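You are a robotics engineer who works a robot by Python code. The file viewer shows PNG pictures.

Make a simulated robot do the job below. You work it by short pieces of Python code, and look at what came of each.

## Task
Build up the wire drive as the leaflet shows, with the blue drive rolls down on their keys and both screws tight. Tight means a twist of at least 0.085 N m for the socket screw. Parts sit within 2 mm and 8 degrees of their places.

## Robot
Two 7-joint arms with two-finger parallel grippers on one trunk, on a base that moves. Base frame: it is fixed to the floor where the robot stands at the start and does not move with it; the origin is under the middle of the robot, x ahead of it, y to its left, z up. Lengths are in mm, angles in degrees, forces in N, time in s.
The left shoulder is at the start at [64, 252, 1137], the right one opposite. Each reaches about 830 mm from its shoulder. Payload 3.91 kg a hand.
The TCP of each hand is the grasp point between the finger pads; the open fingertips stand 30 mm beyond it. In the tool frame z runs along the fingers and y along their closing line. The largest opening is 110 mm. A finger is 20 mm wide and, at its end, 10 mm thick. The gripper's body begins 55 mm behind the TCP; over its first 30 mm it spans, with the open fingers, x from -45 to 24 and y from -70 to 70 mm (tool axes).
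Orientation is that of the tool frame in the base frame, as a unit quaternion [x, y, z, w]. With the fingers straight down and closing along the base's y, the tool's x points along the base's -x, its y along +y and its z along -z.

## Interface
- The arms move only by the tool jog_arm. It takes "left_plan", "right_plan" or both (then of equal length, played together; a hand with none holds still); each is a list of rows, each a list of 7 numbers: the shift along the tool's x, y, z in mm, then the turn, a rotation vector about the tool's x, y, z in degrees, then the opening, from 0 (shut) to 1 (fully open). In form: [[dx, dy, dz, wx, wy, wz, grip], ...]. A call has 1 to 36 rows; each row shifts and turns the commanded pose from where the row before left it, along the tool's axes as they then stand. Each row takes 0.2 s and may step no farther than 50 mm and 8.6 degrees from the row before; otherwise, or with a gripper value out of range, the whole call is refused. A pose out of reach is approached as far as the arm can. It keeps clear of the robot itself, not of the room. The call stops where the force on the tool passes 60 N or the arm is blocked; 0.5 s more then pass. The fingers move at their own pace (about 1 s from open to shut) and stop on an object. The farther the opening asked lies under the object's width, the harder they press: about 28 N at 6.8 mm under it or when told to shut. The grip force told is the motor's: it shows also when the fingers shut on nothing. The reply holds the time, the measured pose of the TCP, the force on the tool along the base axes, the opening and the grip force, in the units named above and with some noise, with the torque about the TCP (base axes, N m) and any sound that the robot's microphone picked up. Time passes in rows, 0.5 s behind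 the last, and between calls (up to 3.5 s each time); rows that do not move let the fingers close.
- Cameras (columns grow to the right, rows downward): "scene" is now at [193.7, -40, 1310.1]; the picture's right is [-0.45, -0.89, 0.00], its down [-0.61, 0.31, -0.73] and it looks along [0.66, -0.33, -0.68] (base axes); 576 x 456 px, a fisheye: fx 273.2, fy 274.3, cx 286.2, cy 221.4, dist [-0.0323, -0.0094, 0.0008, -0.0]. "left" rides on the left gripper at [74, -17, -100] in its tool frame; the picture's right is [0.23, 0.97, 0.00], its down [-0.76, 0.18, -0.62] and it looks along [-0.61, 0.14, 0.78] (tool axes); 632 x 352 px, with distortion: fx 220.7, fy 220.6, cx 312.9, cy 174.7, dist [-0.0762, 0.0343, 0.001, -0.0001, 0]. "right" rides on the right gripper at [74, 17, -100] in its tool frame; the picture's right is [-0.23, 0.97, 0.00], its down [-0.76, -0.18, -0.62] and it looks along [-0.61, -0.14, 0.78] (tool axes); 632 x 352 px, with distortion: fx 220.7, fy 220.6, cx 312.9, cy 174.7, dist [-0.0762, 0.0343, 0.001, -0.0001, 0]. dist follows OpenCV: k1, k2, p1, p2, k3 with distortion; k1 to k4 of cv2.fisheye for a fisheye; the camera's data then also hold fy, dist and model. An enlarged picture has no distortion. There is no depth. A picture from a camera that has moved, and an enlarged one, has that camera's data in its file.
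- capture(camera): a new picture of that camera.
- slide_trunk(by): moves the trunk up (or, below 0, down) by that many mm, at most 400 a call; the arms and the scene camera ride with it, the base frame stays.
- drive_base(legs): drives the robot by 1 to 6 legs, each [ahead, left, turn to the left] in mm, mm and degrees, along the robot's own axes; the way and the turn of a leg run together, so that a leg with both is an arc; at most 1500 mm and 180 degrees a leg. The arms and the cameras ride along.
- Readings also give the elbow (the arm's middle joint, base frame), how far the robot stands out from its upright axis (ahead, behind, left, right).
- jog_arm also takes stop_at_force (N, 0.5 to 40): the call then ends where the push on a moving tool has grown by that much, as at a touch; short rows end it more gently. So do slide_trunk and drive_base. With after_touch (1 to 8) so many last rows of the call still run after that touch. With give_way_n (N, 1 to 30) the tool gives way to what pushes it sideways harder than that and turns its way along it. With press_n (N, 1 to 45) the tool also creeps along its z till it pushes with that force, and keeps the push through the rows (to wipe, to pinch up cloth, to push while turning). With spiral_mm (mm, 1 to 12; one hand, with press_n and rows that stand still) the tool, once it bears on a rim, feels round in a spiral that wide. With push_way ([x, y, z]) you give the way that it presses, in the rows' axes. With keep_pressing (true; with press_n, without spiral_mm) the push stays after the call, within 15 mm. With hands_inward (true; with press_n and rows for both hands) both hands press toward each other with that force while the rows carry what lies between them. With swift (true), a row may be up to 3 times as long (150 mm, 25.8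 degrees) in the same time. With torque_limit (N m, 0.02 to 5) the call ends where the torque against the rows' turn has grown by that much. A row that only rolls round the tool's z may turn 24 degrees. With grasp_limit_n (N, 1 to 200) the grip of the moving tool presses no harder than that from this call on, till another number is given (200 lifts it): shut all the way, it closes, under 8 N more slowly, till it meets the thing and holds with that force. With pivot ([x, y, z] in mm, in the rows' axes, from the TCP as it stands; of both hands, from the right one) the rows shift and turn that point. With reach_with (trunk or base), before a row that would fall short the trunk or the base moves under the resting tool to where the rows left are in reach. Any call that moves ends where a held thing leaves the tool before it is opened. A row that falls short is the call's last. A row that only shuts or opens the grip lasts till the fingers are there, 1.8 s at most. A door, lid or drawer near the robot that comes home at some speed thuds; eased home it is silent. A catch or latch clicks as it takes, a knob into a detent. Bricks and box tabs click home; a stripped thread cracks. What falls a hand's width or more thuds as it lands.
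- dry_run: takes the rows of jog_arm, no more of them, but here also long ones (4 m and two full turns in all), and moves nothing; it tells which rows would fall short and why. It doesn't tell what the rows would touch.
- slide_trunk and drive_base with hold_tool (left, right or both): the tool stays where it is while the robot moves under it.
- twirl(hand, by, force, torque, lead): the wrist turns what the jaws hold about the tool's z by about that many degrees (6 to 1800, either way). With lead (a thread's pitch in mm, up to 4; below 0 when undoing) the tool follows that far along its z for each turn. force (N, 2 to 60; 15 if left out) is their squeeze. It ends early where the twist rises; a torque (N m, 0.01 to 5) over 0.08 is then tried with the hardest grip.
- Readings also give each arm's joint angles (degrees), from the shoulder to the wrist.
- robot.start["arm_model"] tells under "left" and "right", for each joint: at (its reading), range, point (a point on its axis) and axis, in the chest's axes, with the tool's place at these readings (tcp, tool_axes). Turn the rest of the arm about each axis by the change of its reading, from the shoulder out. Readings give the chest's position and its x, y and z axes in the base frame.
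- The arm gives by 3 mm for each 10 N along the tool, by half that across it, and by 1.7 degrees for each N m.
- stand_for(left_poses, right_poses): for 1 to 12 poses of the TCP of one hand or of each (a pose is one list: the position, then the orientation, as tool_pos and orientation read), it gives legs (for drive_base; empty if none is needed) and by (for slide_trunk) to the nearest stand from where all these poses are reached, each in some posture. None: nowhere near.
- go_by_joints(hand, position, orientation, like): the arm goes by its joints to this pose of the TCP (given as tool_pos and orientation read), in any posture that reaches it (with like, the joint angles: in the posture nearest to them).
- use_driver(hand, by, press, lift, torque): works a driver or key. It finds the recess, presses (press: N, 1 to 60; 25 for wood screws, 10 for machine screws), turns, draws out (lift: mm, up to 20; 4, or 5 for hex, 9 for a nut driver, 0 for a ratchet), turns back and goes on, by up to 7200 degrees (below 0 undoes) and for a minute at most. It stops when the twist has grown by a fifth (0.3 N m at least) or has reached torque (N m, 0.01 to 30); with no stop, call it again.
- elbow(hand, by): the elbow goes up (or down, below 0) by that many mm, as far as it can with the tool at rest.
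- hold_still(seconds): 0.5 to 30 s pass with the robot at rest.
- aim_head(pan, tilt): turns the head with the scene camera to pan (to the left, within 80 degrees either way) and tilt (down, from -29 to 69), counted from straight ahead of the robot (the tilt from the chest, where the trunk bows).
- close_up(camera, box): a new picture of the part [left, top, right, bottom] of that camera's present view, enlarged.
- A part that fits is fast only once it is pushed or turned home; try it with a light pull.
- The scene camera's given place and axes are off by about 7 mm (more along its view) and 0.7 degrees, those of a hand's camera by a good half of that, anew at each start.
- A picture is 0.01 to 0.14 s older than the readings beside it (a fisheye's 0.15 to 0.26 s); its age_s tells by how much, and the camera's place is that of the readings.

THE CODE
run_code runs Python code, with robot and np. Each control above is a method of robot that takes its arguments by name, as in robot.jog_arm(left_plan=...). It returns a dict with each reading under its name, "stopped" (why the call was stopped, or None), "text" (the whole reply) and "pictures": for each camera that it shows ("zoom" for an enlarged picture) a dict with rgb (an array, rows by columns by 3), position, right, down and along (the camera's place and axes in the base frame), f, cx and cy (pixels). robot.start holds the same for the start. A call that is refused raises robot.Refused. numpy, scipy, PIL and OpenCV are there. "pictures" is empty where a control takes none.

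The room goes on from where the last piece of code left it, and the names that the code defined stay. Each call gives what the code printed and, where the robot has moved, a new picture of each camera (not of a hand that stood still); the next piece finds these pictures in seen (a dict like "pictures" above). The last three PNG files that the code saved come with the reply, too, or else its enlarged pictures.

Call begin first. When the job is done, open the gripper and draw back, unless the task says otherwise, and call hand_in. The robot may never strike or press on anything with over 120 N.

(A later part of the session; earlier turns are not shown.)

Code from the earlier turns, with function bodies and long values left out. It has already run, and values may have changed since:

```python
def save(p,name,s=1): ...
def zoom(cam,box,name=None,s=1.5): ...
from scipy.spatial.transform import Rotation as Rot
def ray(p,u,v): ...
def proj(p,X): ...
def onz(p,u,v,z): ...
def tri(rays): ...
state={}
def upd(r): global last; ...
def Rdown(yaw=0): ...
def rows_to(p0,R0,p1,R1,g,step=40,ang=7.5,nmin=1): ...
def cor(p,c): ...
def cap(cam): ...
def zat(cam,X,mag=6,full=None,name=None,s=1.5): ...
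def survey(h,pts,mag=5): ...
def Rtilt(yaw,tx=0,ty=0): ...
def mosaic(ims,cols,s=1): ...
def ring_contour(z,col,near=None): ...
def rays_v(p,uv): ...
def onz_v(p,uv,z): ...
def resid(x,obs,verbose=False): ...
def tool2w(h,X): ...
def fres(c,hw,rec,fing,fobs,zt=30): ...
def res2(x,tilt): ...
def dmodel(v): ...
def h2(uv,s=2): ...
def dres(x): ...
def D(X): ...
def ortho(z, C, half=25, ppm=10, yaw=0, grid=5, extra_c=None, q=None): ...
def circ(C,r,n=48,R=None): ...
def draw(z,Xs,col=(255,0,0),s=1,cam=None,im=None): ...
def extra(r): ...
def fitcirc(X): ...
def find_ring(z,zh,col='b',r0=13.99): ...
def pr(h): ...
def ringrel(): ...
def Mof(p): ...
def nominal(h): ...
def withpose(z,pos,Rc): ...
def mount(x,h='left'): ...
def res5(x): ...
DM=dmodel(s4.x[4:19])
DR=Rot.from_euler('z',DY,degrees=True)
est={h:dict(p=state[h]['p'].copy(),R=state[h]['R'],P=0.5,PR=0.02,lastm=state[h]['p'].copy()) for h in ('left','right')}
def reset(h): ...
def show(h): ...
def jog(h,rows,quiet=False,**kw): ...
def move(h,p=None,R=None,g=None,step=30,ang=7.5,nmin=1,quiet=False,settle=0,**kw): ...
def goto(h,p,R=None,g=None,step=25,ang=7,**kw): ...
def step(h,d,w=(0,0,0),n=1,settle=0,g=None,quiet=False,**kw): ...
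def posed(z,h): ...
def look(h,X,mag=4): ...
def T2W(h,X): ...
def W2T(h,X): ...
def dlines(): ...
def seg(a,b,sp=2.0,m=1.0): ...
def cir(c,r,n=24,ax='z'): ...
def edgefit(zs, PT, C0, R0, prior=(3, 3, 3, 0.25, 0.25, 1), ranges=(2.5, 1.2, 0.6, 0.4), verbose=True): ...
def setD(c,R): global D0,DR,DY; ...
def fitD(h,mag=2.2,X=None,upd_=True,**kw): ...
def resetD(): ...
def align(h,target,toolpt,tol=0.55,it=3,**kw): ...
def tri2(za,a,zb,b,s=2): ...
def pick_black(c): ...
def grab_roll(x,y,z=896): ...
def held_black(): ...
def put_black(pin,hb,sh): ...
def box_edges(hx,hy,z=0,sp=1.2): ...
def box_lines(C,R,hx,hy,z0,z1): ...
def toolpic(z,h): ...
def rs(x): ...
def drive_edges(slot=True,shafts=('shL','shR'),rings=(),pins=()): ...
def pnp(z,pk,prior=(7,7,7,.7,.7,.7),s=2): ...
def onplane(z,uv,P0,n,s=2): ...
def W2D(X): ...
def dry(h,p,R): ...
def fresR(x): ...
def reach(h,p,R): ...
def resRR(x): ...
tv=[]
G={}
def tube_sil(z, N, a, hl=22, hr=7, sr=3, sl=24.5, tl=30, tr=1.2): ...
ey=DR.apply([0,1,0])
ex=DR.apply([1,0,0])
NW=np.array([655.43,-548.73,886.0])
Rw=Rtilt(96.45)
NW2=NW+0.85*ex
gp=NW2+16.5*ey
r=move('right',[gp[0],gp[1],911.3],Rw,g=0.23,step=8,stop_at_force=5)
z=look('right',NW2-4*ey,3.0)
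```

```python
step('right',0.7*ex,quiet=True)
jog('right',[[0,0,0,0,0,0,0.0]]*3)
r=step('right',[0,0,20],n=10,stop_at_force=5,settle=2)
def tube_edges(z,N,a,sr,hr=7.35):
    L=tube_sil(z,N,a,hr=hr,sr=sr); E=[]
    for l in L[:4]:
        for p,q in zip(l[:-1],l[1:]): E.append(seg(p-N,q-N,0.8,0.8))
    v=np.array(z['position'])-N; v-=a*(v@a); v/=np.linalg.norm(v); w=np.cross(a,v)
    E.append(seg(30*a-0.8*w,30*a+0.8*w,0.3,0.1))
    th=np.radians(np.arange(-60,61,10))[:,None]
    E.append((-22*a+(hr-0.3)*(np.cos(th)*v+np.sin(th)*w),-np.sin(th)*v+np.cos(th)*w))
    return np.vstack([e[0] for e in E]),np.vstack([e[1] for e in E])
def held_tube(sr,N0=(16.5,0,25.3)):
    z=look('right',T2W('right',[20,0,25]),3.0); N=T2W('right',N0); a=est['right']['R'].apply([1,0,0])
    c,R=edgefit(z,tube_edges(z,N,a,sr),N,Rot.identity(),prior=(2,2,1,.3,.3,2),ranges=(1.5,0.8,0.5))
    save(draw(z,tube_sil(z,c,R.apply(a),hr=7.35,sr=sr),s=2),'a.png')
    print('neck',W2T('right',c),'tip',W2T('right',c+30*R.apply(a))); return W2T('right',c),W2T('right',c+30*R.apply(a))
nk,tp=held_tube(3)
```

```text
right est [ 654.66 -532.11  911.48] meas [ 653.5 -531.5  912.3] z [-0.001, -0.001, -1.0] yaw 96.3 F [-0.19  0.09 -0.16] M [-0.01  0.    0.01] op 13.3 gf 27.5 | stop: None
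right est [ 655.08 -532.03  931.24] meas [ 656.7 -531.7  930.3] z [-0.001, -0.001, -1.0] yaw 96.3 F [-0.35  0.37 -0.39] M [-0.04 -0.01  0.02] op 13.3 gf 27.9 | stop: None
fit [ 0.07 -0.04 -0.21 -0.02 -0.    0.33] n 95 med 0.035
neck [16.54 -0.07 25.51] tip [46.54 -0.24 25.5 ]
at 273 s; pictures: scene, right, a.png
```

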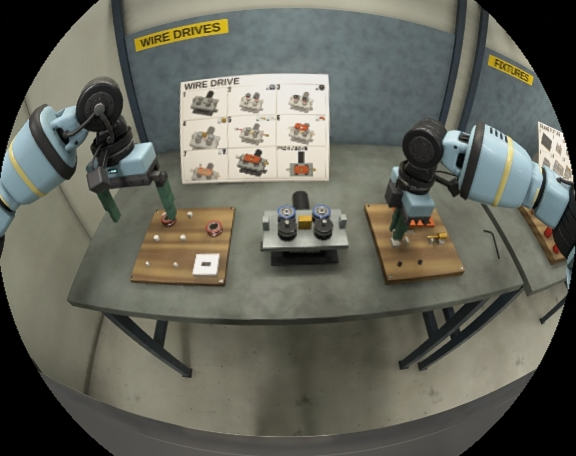

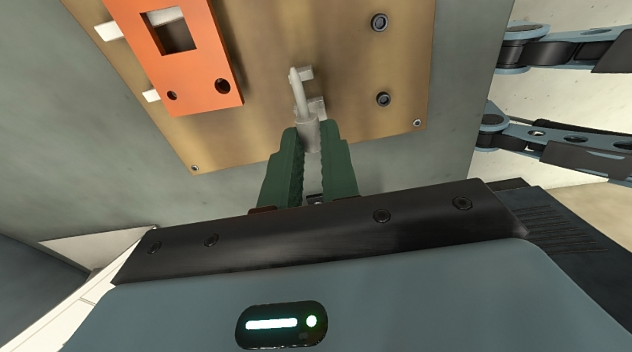

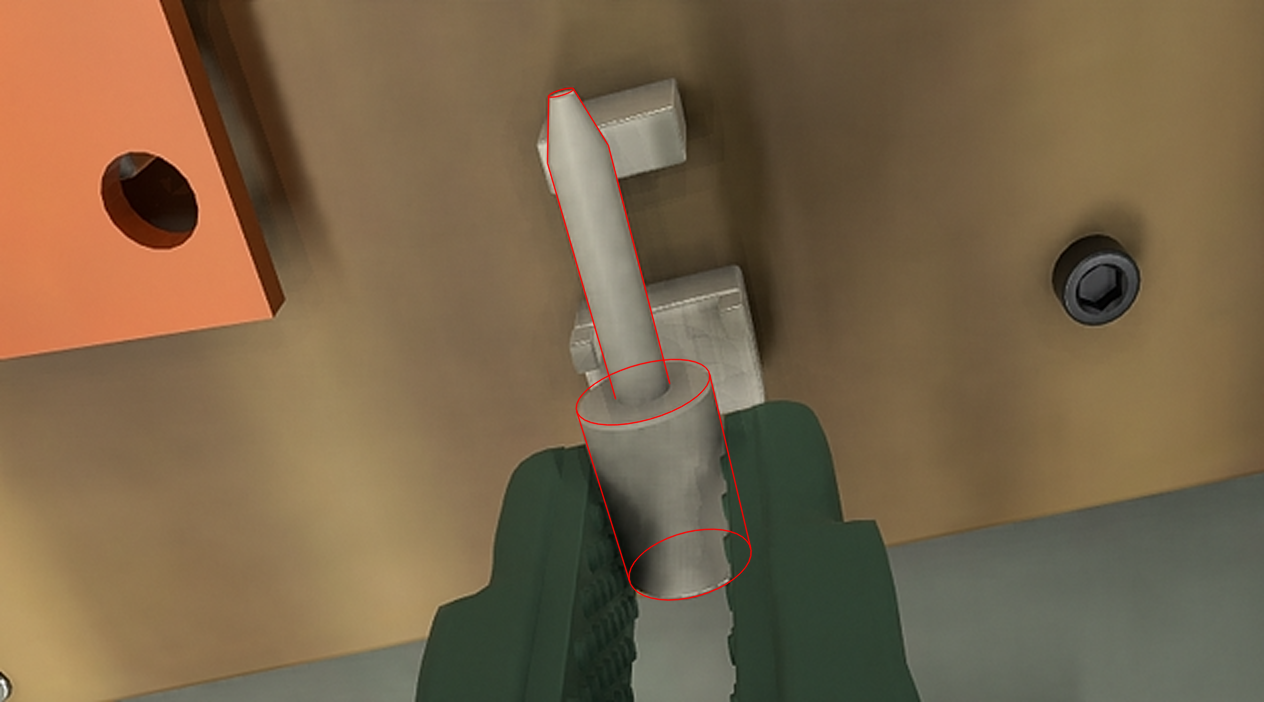

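```python
resetD()
assert reach('left',[530,40,1060],Rtilt(6.45)); move('left',[530,40,1060],Rtilt(6.45)); print(state['left']['el'])
move('right',[650,-530,1020],quiet=True)
P=D('LhO')+8*ey-Rw.apply(tp); print(P)
assert reach('right',[P[0],P[1],1020],Rw)
move('right',[P[0],P[1],1020],Rw); print(state['right']['q'])
assert reach('right',P,Rw)
goto('right',P+[0,0,15],Rw)
kwL=dict(shafts=('shL',),slot=False,mag=2.0,rings=('shL',),X=D([0,70,15]))
z=fitD('right',**kwL); save(draw(z,dlines(),s=2),'a.png'); print(W2D(T2W('right',tp)),DM['LhO'])
```

```text
left est [ 530.61   40.77 1060.66] meas [ 531.1   41.4 1061.2] z [-0.002, -0.003, -1.0] yaw 6.4 F [-0.4  0.1 -0.3] M [-0.02  0.02  0.01] op 109.5 gf 0.1 | stop: None
[277.5, 192.3, 1162.2]
[ 637.83 -203.55  954.46]
right hand would fall short: row 7 (row 7: the arm would meet the robot's body; short by 8.0 mm and 0.0 degrees; no clear posture reaches the last pose from here; it does with the base 100.0 mm ahead and 0.0 to the left; it does with the tool turned by [2.0, -15.0, 0.0] degrees about the base axes; with reach_with the robot looks for a place from which the rows are in reach)
Traceback (most recent call last):
  File "code59", line 6, in <module>
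    assert reach('right',[P[0],P[1],1020],Rw)
           ~~~~~^^^^^^^^^^^^^^^^^^^^^^^^^^^^^
AssertionError
at 276 s; pictures: scene, right, left
```

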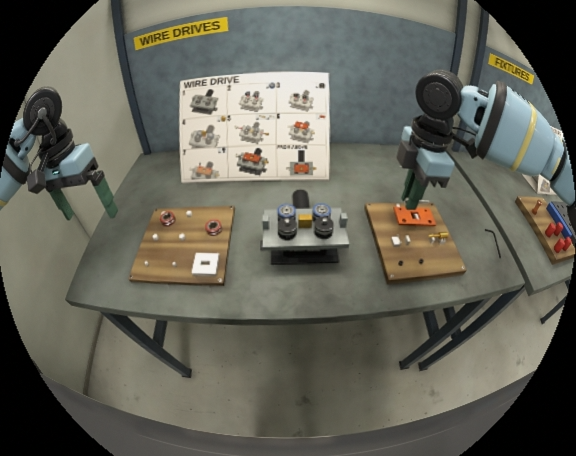

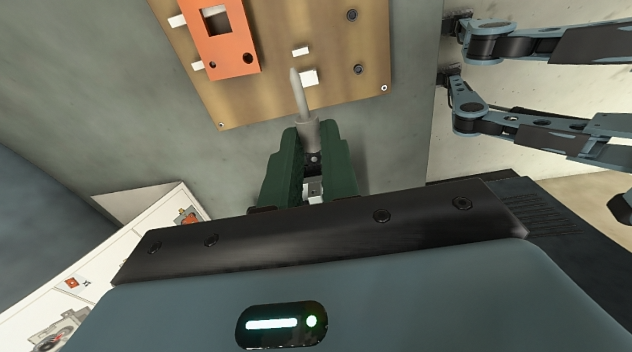

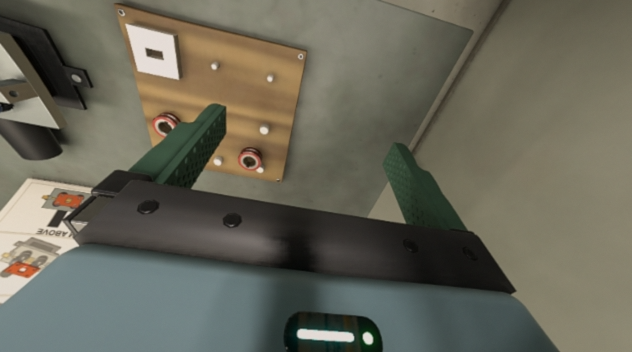

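```python
move('left',[530,-10,1060],Rtilt(6.45),quiet=True)
r=upd(robot.drive_base(legs=[[0,100,0]])); print(r['robot x, y, heading'],r['stopped'],extra(r))
upd(robot.hold_still(seconds=1.5)); reset('left'); reset('right'); show('left'); show('right')
assert reach('right',[P[0],P[1],1020],Rw)
move('right',[P[0],P[1],1020],Rw); print(state['right']['q'])
assert reach('right',P,Rw)
goto('right',P+[0,0,15],Rw)
kwL=dict(shafts=('shL',),slot=False,mag=2.0,rings=('shL',),X=D([0,70,15]))
z=fitD('right',**kwL); save(draw(z,dlines(),s=2),'a.png'); print(W2D(T2W('right',tp)),DM['LhO'])
```

```text
[67.3, -261.9, 5.1] None []
left est [ 520.5   86.5 1061.3] meas [ 520.5   86.5 1061.3] z [0.002, -0.002, -1.0] yaw 6.4 F [-0.09  0.01  0.07] M [-0.01  0.01 -0.02] op 109.5 gf 0.1 | stop: None
right est [ 641.4 -432.9 1020.3] meas [ 641.4 -432.9 1020.3] z [0.0, 0.0, -1.0] yaw 96.3 F [-0.03 -0.15 -0.08] M [-0.04  0.    0.  ] op 13.3 gf 28.1 | stop: None
right est [ 638.26 -203.36 1020.08] meas [ 638.4 -203.3 1020.1] z [-0.0, 0.002, -1.0] yaw 96.3 F [-0.4 -0.2 -0.1] M [-0.02  0.02 -0.03] op 13.3 gf 28.2 | stop: None
[128.1, 4.5, -95.2, 65.0, 101.9, -90.8, -31.0]
right est [ 637.75 -203.63  969.31] meas [ 637.6 -203.8  969. ] z [0.0, -0.0, -1.0] yaw 96.4 F [ 0.3 -0.4 -0.6] M [-0.03 -0.02 -0.02] op 13.3 gf 27.2 | stop: None
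fit [ 0.1   0.62 -2.09  0.4  -0.11  0.21] n 78 med 0.022
drive [ 653.4  -337.68  908.91] yaw 6.66
[ 0.13 88.65 34.3 ] [ 0.   81.09 17.96]
at 284 s; pictures: scene, right, left, a.png
```

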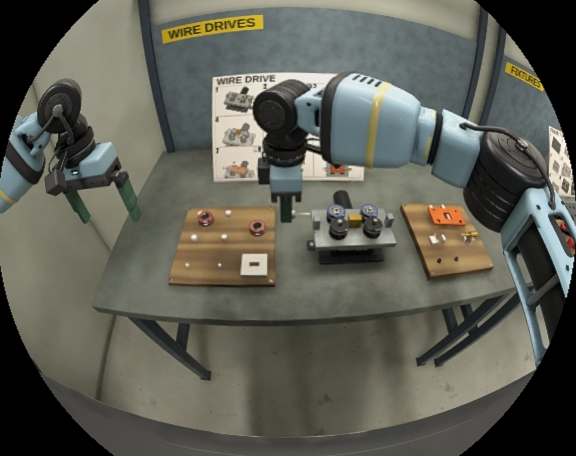

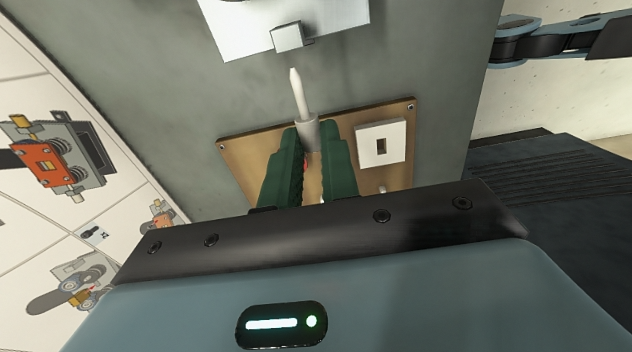

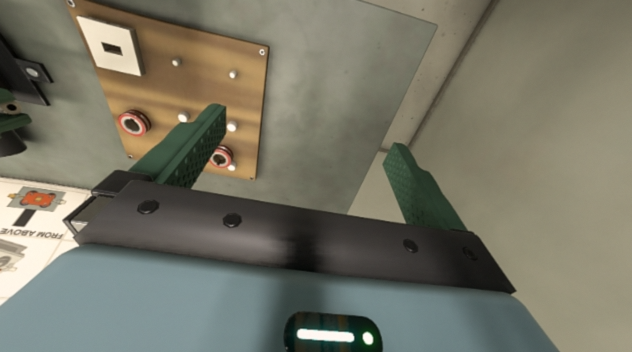

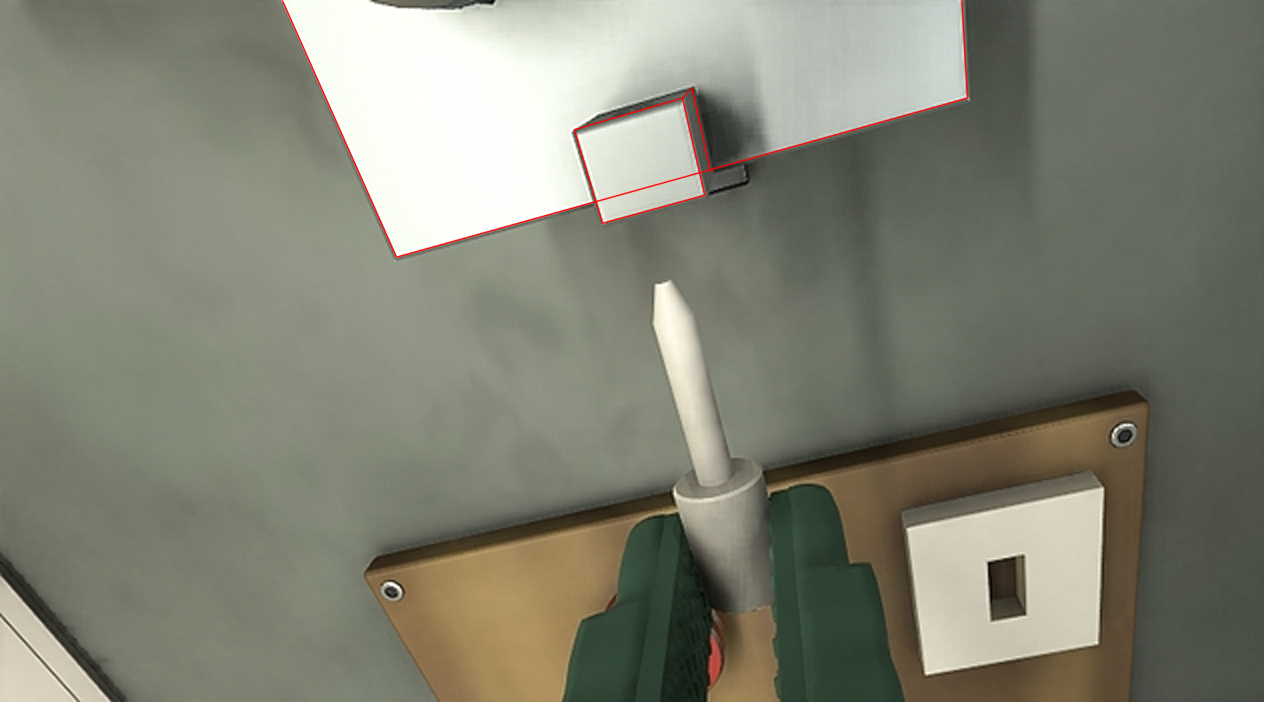

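```python
e=D([0,84.5,18.5])-T2W('right',tp); step('right',e,n=3,settle=1,stop_at_force=4)
z=fitD('right',**kwL); print(W2D(T2W('right',tp)))
save(draw(z,dlines(),s=2),'a.png')
zs=look('scene',D([0,85,15]),14); save(draw(zs,dlines()[:3]+[circ(D('LhO'),3.3,R=DR*Rot.from_euler('x',90,degrees=True))],s=2),'b.png')
```

```text
right est [ 637.73 -207.82  953.56] meas [ 636.6 -208.3  953.8] z [-0.0, 0.001, -1.0] yaw 96.4 F [ 0.1  0.2 -0.3] M [0.05 0.   0.01] op 13.3 gf 27.8 | stop: None
fit [-0.    0.07  0.23  0.32 -0.17 -0.07] n 85 med 0.022
drive [ 653.39 -337.61  909.14] yaw 6.59
[-0.53 84.3  18.45]
at 285 s; pictures: scene, right, a.png, b.png
```

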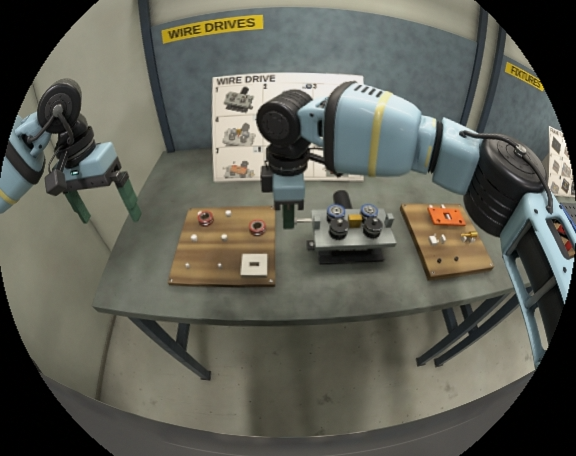

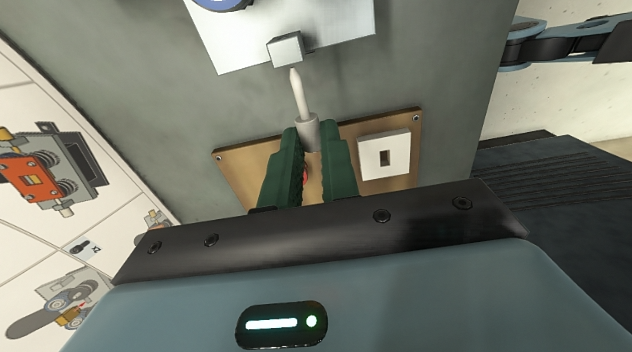

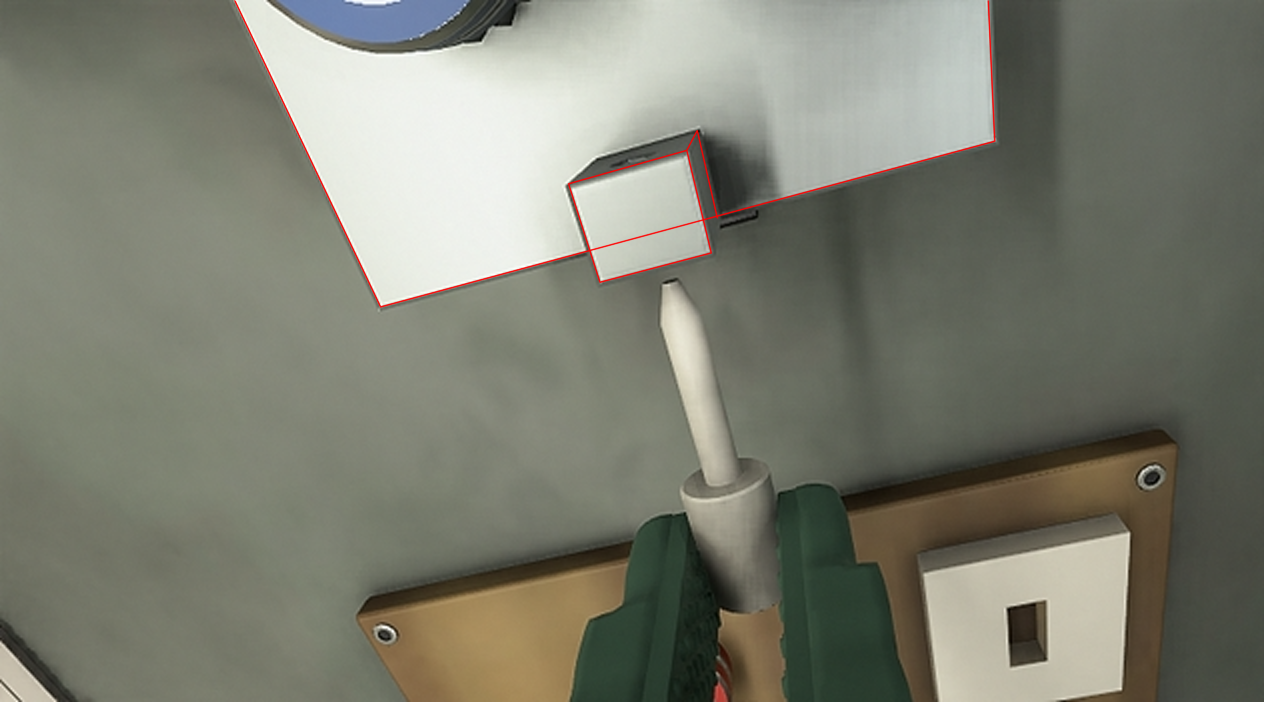

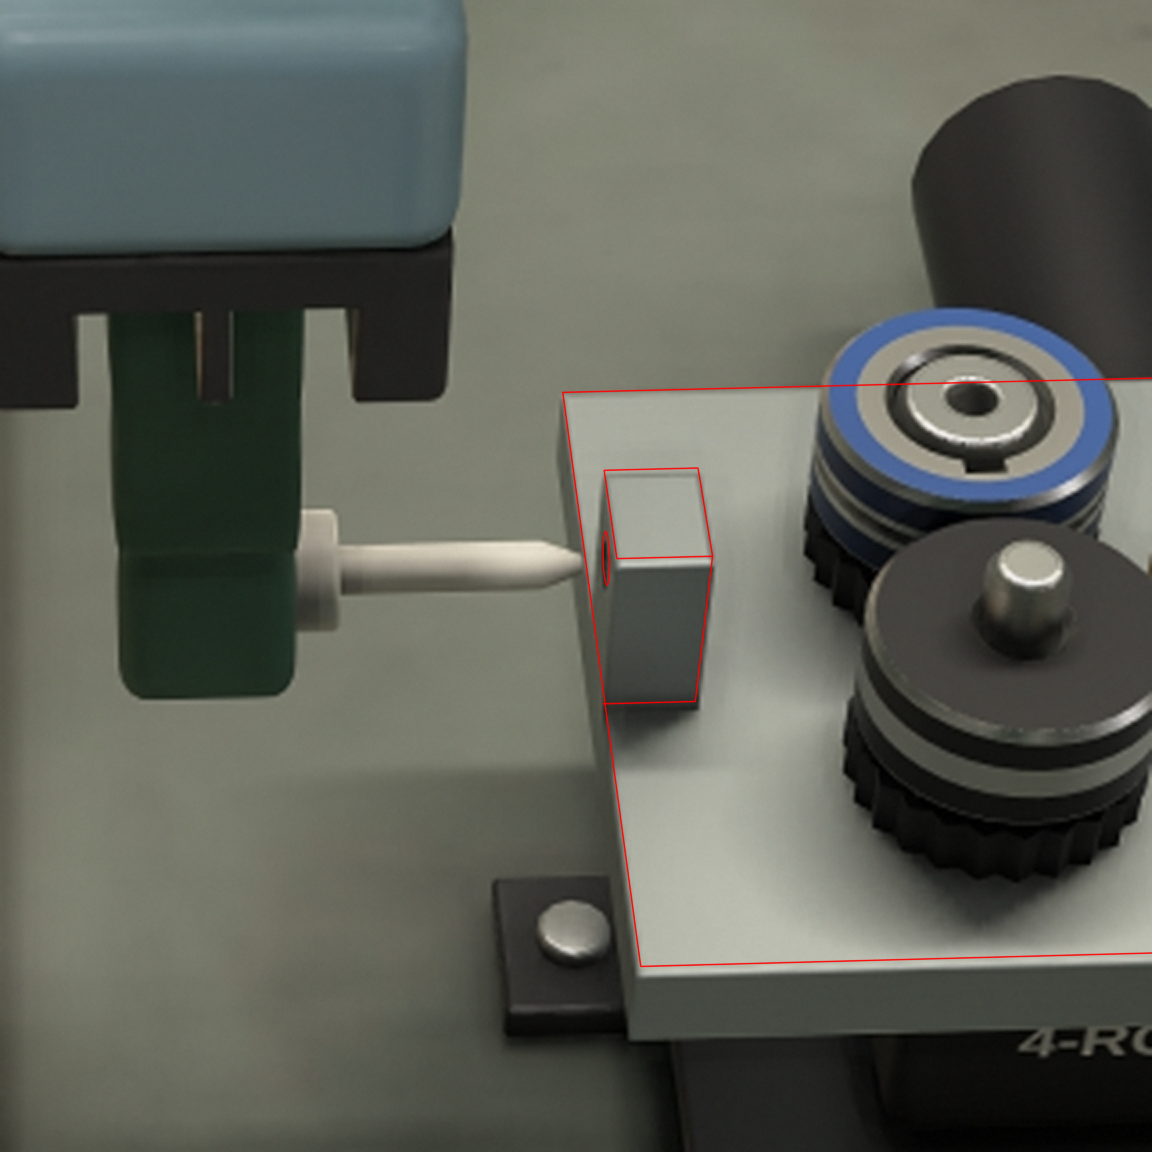

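```python
r=step('right',-15*ey+0.4*ex+[0,0,-0.3],n=15,stop_at_force=4,settle=2)
z=fitD('right',**kwL); print(W2D(T2W('right',tp)))
save(look('right',T2W('right',[30,0,25]),3.0),'a.png',1.5)
```

```text
right est [ 639.72 -222.6   953.36] meas [ 639.4 -222.3  953.7] z [0.002, 0.001, -1.0] yaw 96.5 F [ 1.69  0.75 -0.39] M [ 0.   -0.01  0.04] op 13.3 gf 27.2 | stop: None
fit [-0.09  0.11  0.59  0.02  0.1  -0.36] n 139 med 0.057
drive [ 653.3  -337.5   909.73] yaw 6.23
[-0.55 69.18 18.07]
at 288 s; pictures: scene, right, a.png
```

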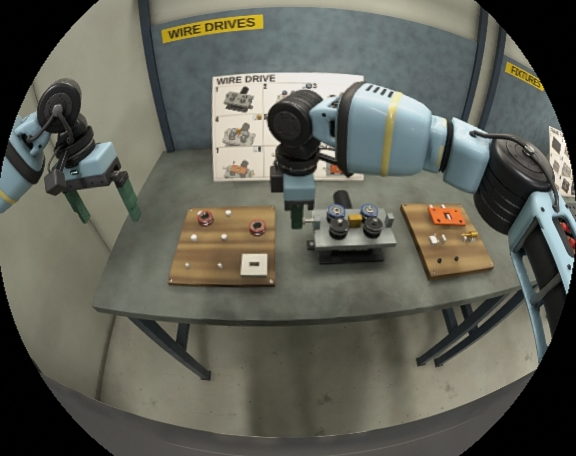

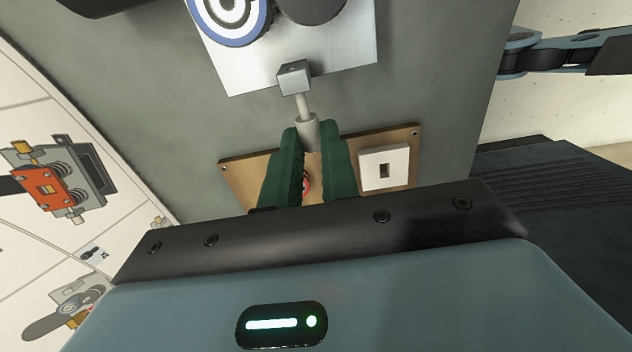

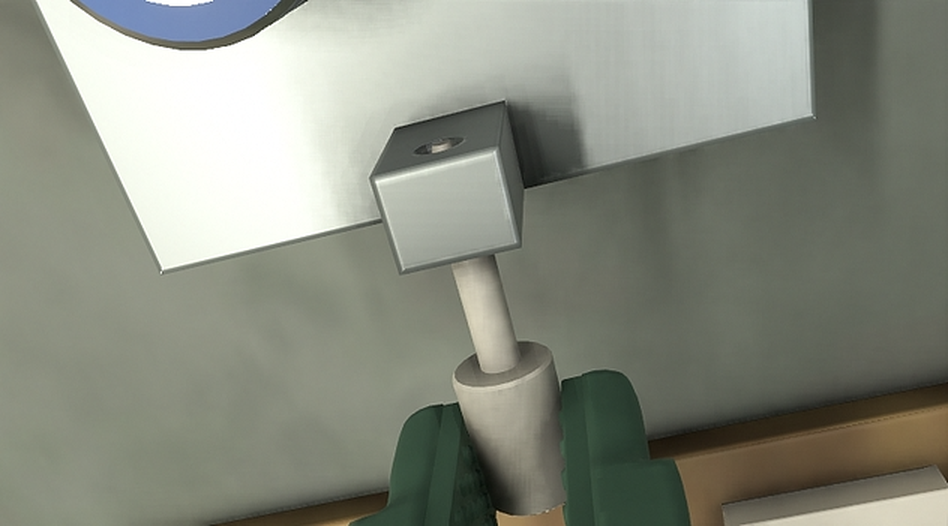

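```python
r=step('right',-20*ey+0.4*ex,n=20,stop_at_force=7,settle=2)
z=fitD('right',**kwL); print(W2D(T2W('right',tp)))
save(look('right',T2W('right',[25,0,25]),3.0),'a.png',1.5)
save(look('scene',D([0,80,15]),14),'b.png',1.5)
```

```text
right est [ 642.36 -242.43  953.36] meas [ 641.9 -240.3  952.3] z [0.002, 0.001, -1.0] yaw 96.5 F [ 1.52  4.55 -0.78] M [ 0.05 -0.02 -0.06] op 13.3 gf 27.7 | stop: None
    ['heard: snap']
fit [ 0.21 -2.57  0.66 -0.27  0.16  0.09] n 185 med 0.08
drive [ 653.51 -340.06  910.39] yaw 6.32
[ 0.05 51.67 17.67]
at 293 s; pictures: scene, right, a.png, b.png
```

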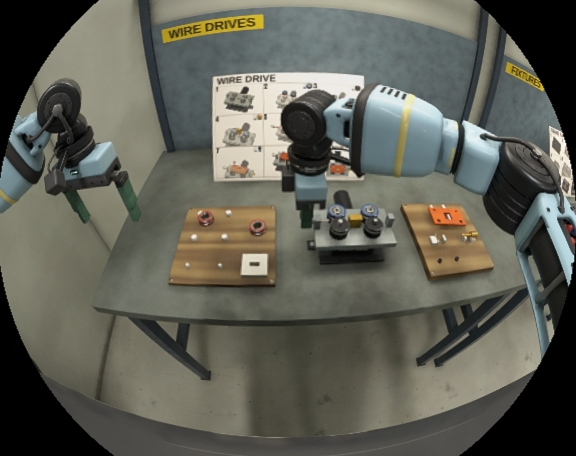

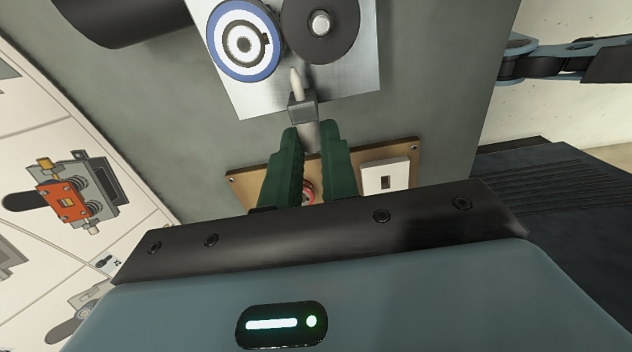

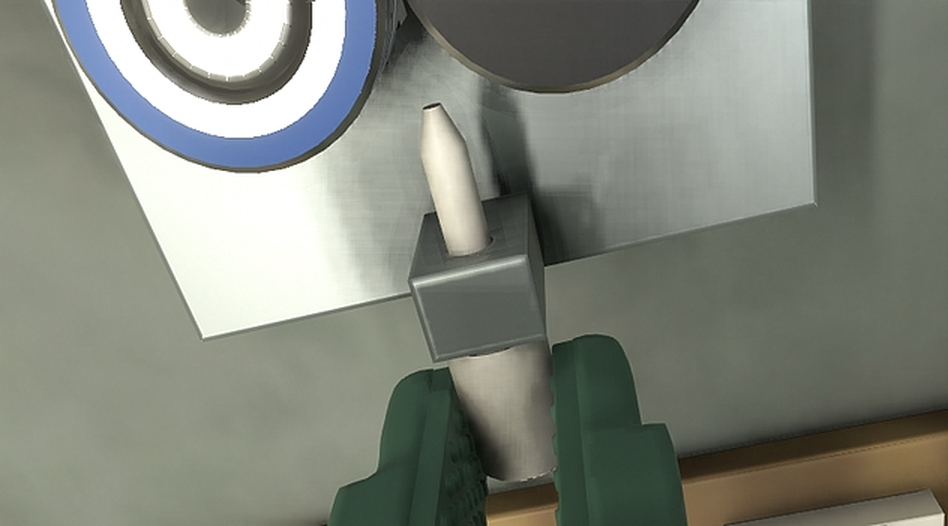

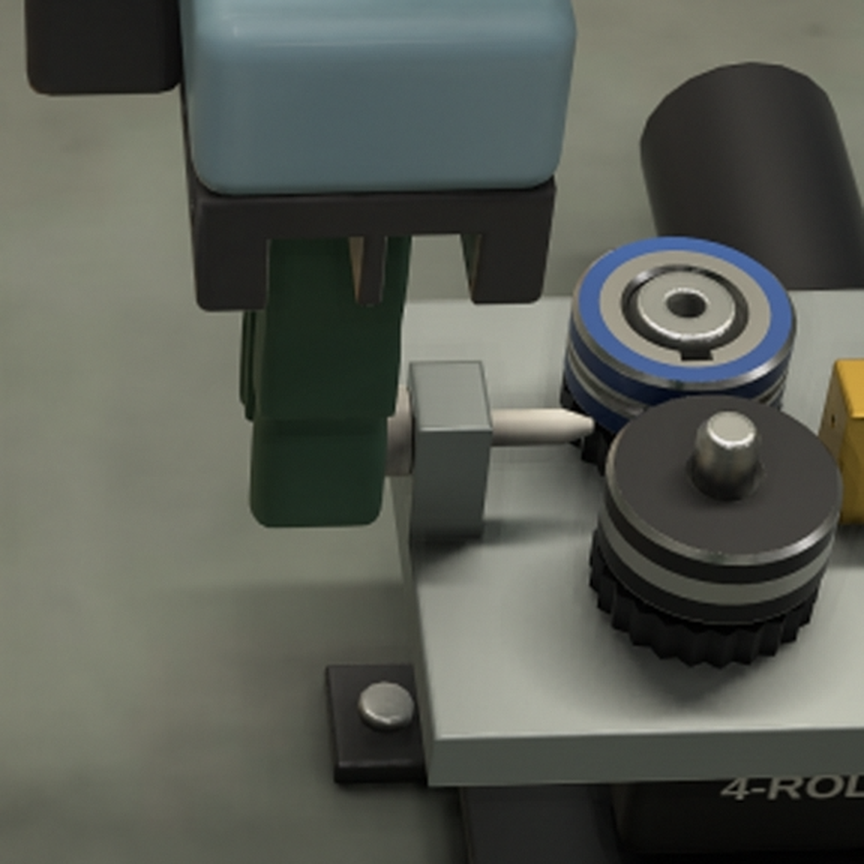

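```python
r=step('right',-1.0*ey,n=2,settle=2)
z=fitD('right',**kwL); print(W2D(T2W('right',tp)))
for i in range(4):
    r=step('right',1.0*ey,n=1,settle=3)
    F=np.array(last['right_mean force'])@ey
    if F<-1.5: break
z=fitD('right',**kwL); print(W2D(T2W('right',tp)))
```

```text
right est [ 642.48 -243.42  953.36] meas [ 641.9 -240.4  952.3] z [0.002, 0.001, -1.0] yaw 96.5 F [ 2.95  7.04 -0.94] M [ 0.06 -0.05 -0.05] op 13.3 gf 27.9 | stop: None
fit [-0.03 -1.01  0.08 -0.32  0.29 -0.07] n 180 med 0.057
drive [ 653.48 -341.08  910.47] yaw 6.25
[ 0.09 51.66 17.62]
right est [ 642.36 -242.43  953.36] meas [ 641.9 -240.3  952.3] z [0.002, 0.001, -1.0] yaw 96.5 F [ 3.18  5.12 -0.74] M [ 0.02 -0.06 -0.01] op 13.3 gf 28.5 | stop: None
right est [ 642.25 -241.43  953.36] meas [ 641.9 -240.3  952.2] z [0.002, 0.001, -1.0] yaw 96.5 F [ 2.74  2.65 -0.5 ] M [ 0.   -0.03  0.03] op 13.3 gf 28.2 | stop: None
right est [ 642.14 -240.44  953.36] meas [ 641.9 -240.3  952.2] z [0.002, 0.001, -1.0] yaw 96.5 F [ 2.62  2.36 -0.49] M [ 0.05 -0.02 -0.04] op 13.3 gf 28.4 | stop: None
right est [ 642.03 -239.45  953.36] meas [ 641.9 -240.3  952.2] z [0.002, 0.001, -1.0] yaw 96.5 F [ 4.67  1.57 -0.41] M [0.02 0.   0.04] op 13.3 gf 27.7 | stop: None
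fit [-0.32  4.01 -0.22 -0.19  0.29  0.09] n 191 med 0.062
drive [ 653.16 -337.06  910.25] yaw 6.34
[ 0.04 51.67 17.73]
at 297 s; pictures: scene, 530_zoom.png, 535_zoom.png
```

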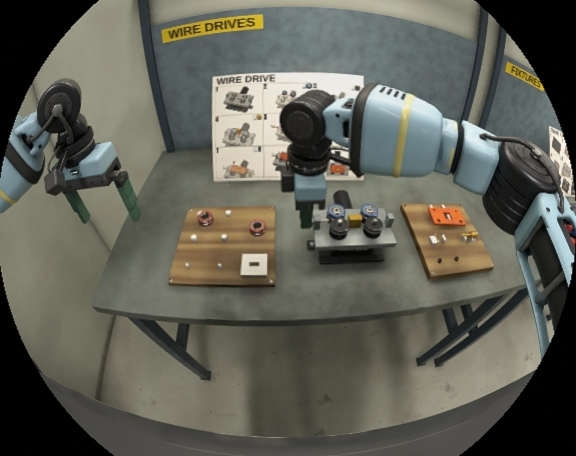

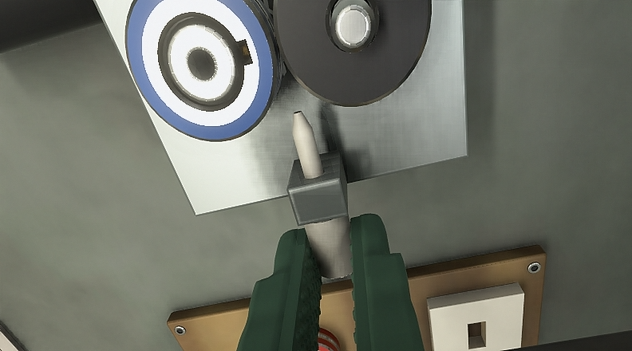

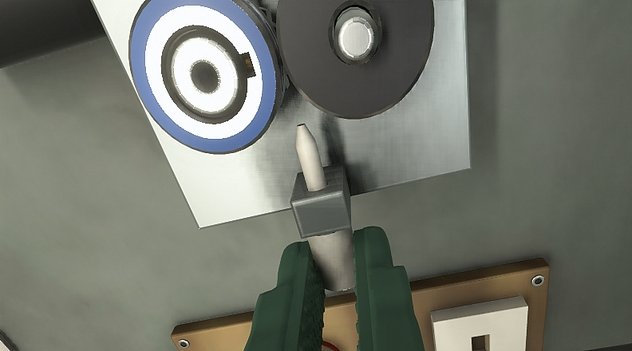

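```python
step('right',1.0*ex,quiet=True)
for i in range(4):
    r=step('right',0.8*ey,n=1,settle=3)
    F=np.array(last['right_mean force'])@ey
    if F<-1.5: break
z=fitD('right',**kwL); tipD=W2D(T2W('right',tp)); print(tipD)
if tipD[1]<52.2:
    step('right',-1.0*ey,settle=1)
    jog('right',[[0,0,0,0,0,0,0.22]]*2)
    step('right',[0,0,30],n=5,stop_at_force=5)
    save(look('scene',D([0,80,15]),14),'b.png',1.5)
```

```text
right est [ 642.93 -238.54  953.36] meas [ 642.  -240.2  952.2] z [0.002, 0.001, -1.0] yaw 96.5 F [ 2.29 -1.37  0.01] M [-0.03 -0.02  0.  ] op 13.3 gf 27.9 | stop: None
fit [ 0.95  0.93 -0.13 -0.09  0.18  0.02] n 192 med 0.066
drive [ 654.11 -336.14  910.12] yaw 6.36
[ 0.04 51.69 17.78]
right est [ 643.04 -239.53  953.36] meas [ 642.  -240.2  952.2] z [0.002, 0.001, -1.0] yaw 96.5 F [-0.9 -3.3  0.9] M [-0.03  0.   -0.06] op 13.3 gf 28.0 | stop: None
right est [ 643.06 -239.61  953.31] meas [ 643.1 -239.8  953.2] z [0.002, 0.0, -1.0] yaw 96.6 F [-0.01 -0.86 -0.07] M [ 0.02 -0.04  0.04] op 24.3 gf 0.1 | stop: None
right est [ 643.04 -239.71  983.56] meas [ 643.  -240.   984.3] z [0.003, 0.0, -1.0] yaw 96.6 F [ 0.  -1.7  0.4] M [0.01 0.07 0.02] op 24.3 gf 0.1 | stop: None
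at 302 s; pictures: scene, right, b.png
```

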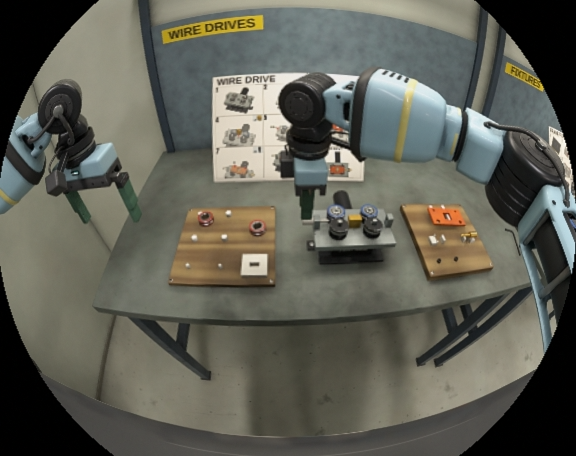

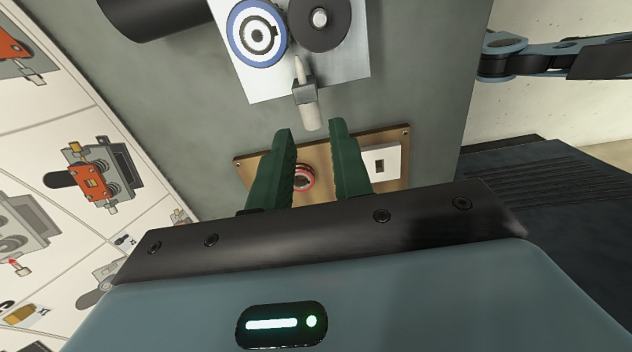

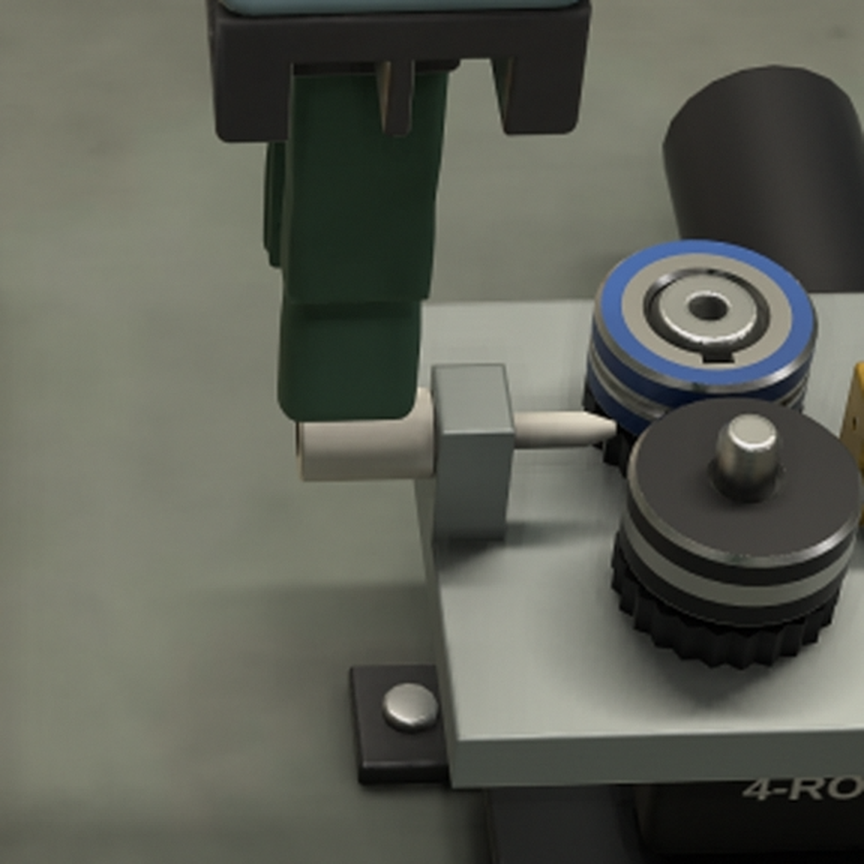

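```python
resetD()
NB=np.array([668.7,-648.6,886.0]); Rb=Rtilt(-83.55); gp=NB-16.5*ey
move('right',[645,-260,1030],quiet=True)
assert reach('right',[660,-500,1030],Rtilt(6)); move('right',[660,-500,1030],Rtilt(6),quiet=True)
assert reach('right',[gp[0],gp[1],1000],Rb); move('right',[gp[0],gp[1],1000],Rb,quiet=True)
assert reach('right',[gp[0],gp[1],912],Rb)
goto('right',[gp[0],gp[1],930],Rb,g=0.27); print(state['right']['q'])
z=look('right',NB+4*ey,3.0)
c,R=edgefit(z,tube_edges(z,NB,ey,2.5),NB,Rot.identity(),prior=(2,2,0.3,.3,.3,2),ranges=(2,1,0.5))
print(c); save(draw(z,tube_sil(z,c,R.apply(ey),hr=7.3,sr=2.5),s=2),'a.png')
```

```text
right est [ 671.16 -664.72  929.69] meas [ 672.3 -664.2  929.1] z [-0.001, 0.001, -1.0] yaw -83.7 F [ 0.5 -0.2  0.5] M [-0.01 -0.01  0.03] op 29.0 gf 0.0 | stop: None
[126.9, 57.9, -109.6, 76.3, 98.1, -80.9, 105.8]
fit [-0.21  1.36 -0.83  0.02  0.   -0.76] n 116 med 0.092
[ 668.49 -647.24  885.17]
at 310 s; pictures: scene, right, a.png
```

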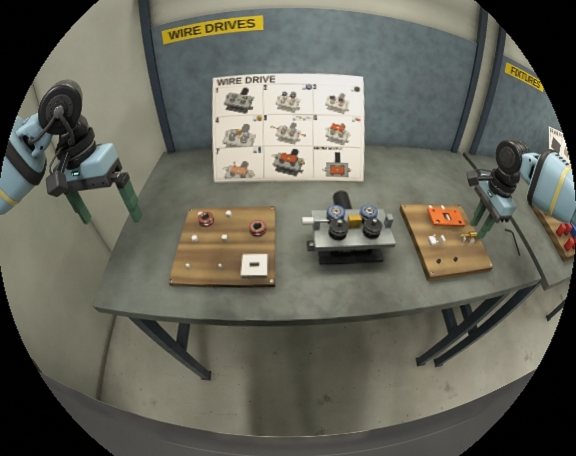

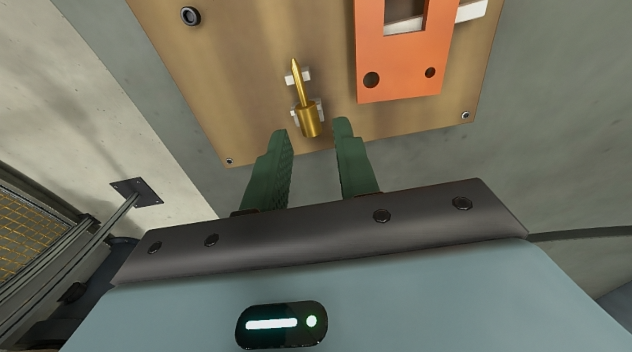

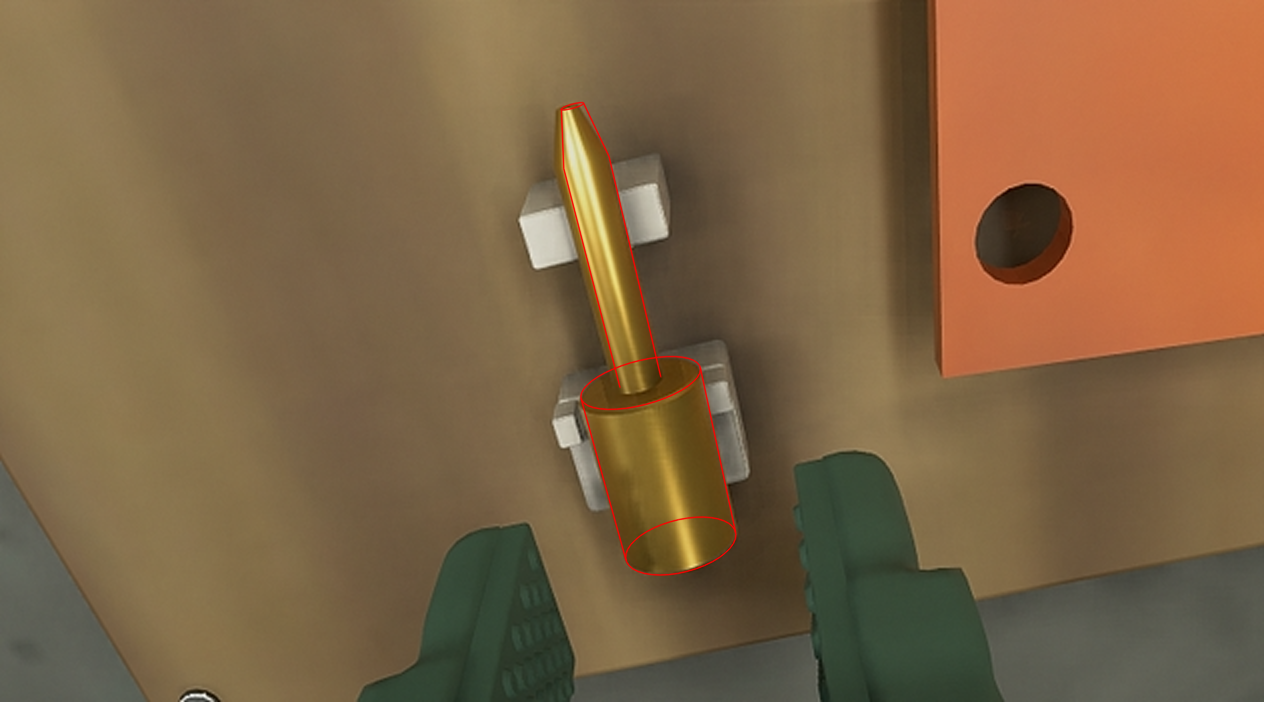

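```python
NB2=np.array([668.3,-647.3,885.4]); gp=NB2-16.7*ey
r=move('right',[gp[0],gp[1],910.8],Rb,g=0.23,step=8,stop_at_force=5)
assert not r['stopped']
save(look('right',T2W('right',[20,0,25]),3.0),'b.png',1.5)
jog('right',[[0,0,0,0,0,0,0.0]]*3)
r=step('right',[0,0,20],n=10,stop_at_force=5,settle=2)
nk,tp=held_tube(2.5)
```

```text
right est [ 670.24 -663.79  910.77] meas [ 670.4 -663.5  910.7] z [-0.001, 0.001, -1.0] yaw -83.6 F [-0.5 -0.7  0.1] M [-0.01  0.    0.04] op 25.4 gf 0.1 | stop: None
right est [ 670.38 -663.72  910.78] meas [ 670.9 -663.5  910.8] z [-0.001, 0.001, -1.0] yaw -83.7 F [1.21 0.41 0.22] M [ 0.03 -0.07  0.  ] op 21.7 gf 28.1 | stop: None
right est [ 670.9 -663.5  910.8] meas [ 670.9 -663.5  910.8] z [-0.0, 0.003, -1.0] yaw -83.8 F [ 3.4 -0.7  0.7] M [ 0.   -0.02 -0.01] op 21.7 gf 28.4 | stop: stopped in row 3 (right hand): the force on the tool changed by as much as was asked; the commanded pose now lies on the row's line, as far along as the tool got
    ["stopped in row 3 (right hand): the force on the tool changed by as much as was asked; the commanded pose now lies on the row's line, as far along as the tool got"]
fit [ 1.07 -0.4  -1.31  0.03  0.   -0.18] n 125 med 0.111
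neck [15.98  1.02 26.61] tip [45.98  1.12 26.59]
at 313 s; pictures: scene, right, b.png, a.png
```

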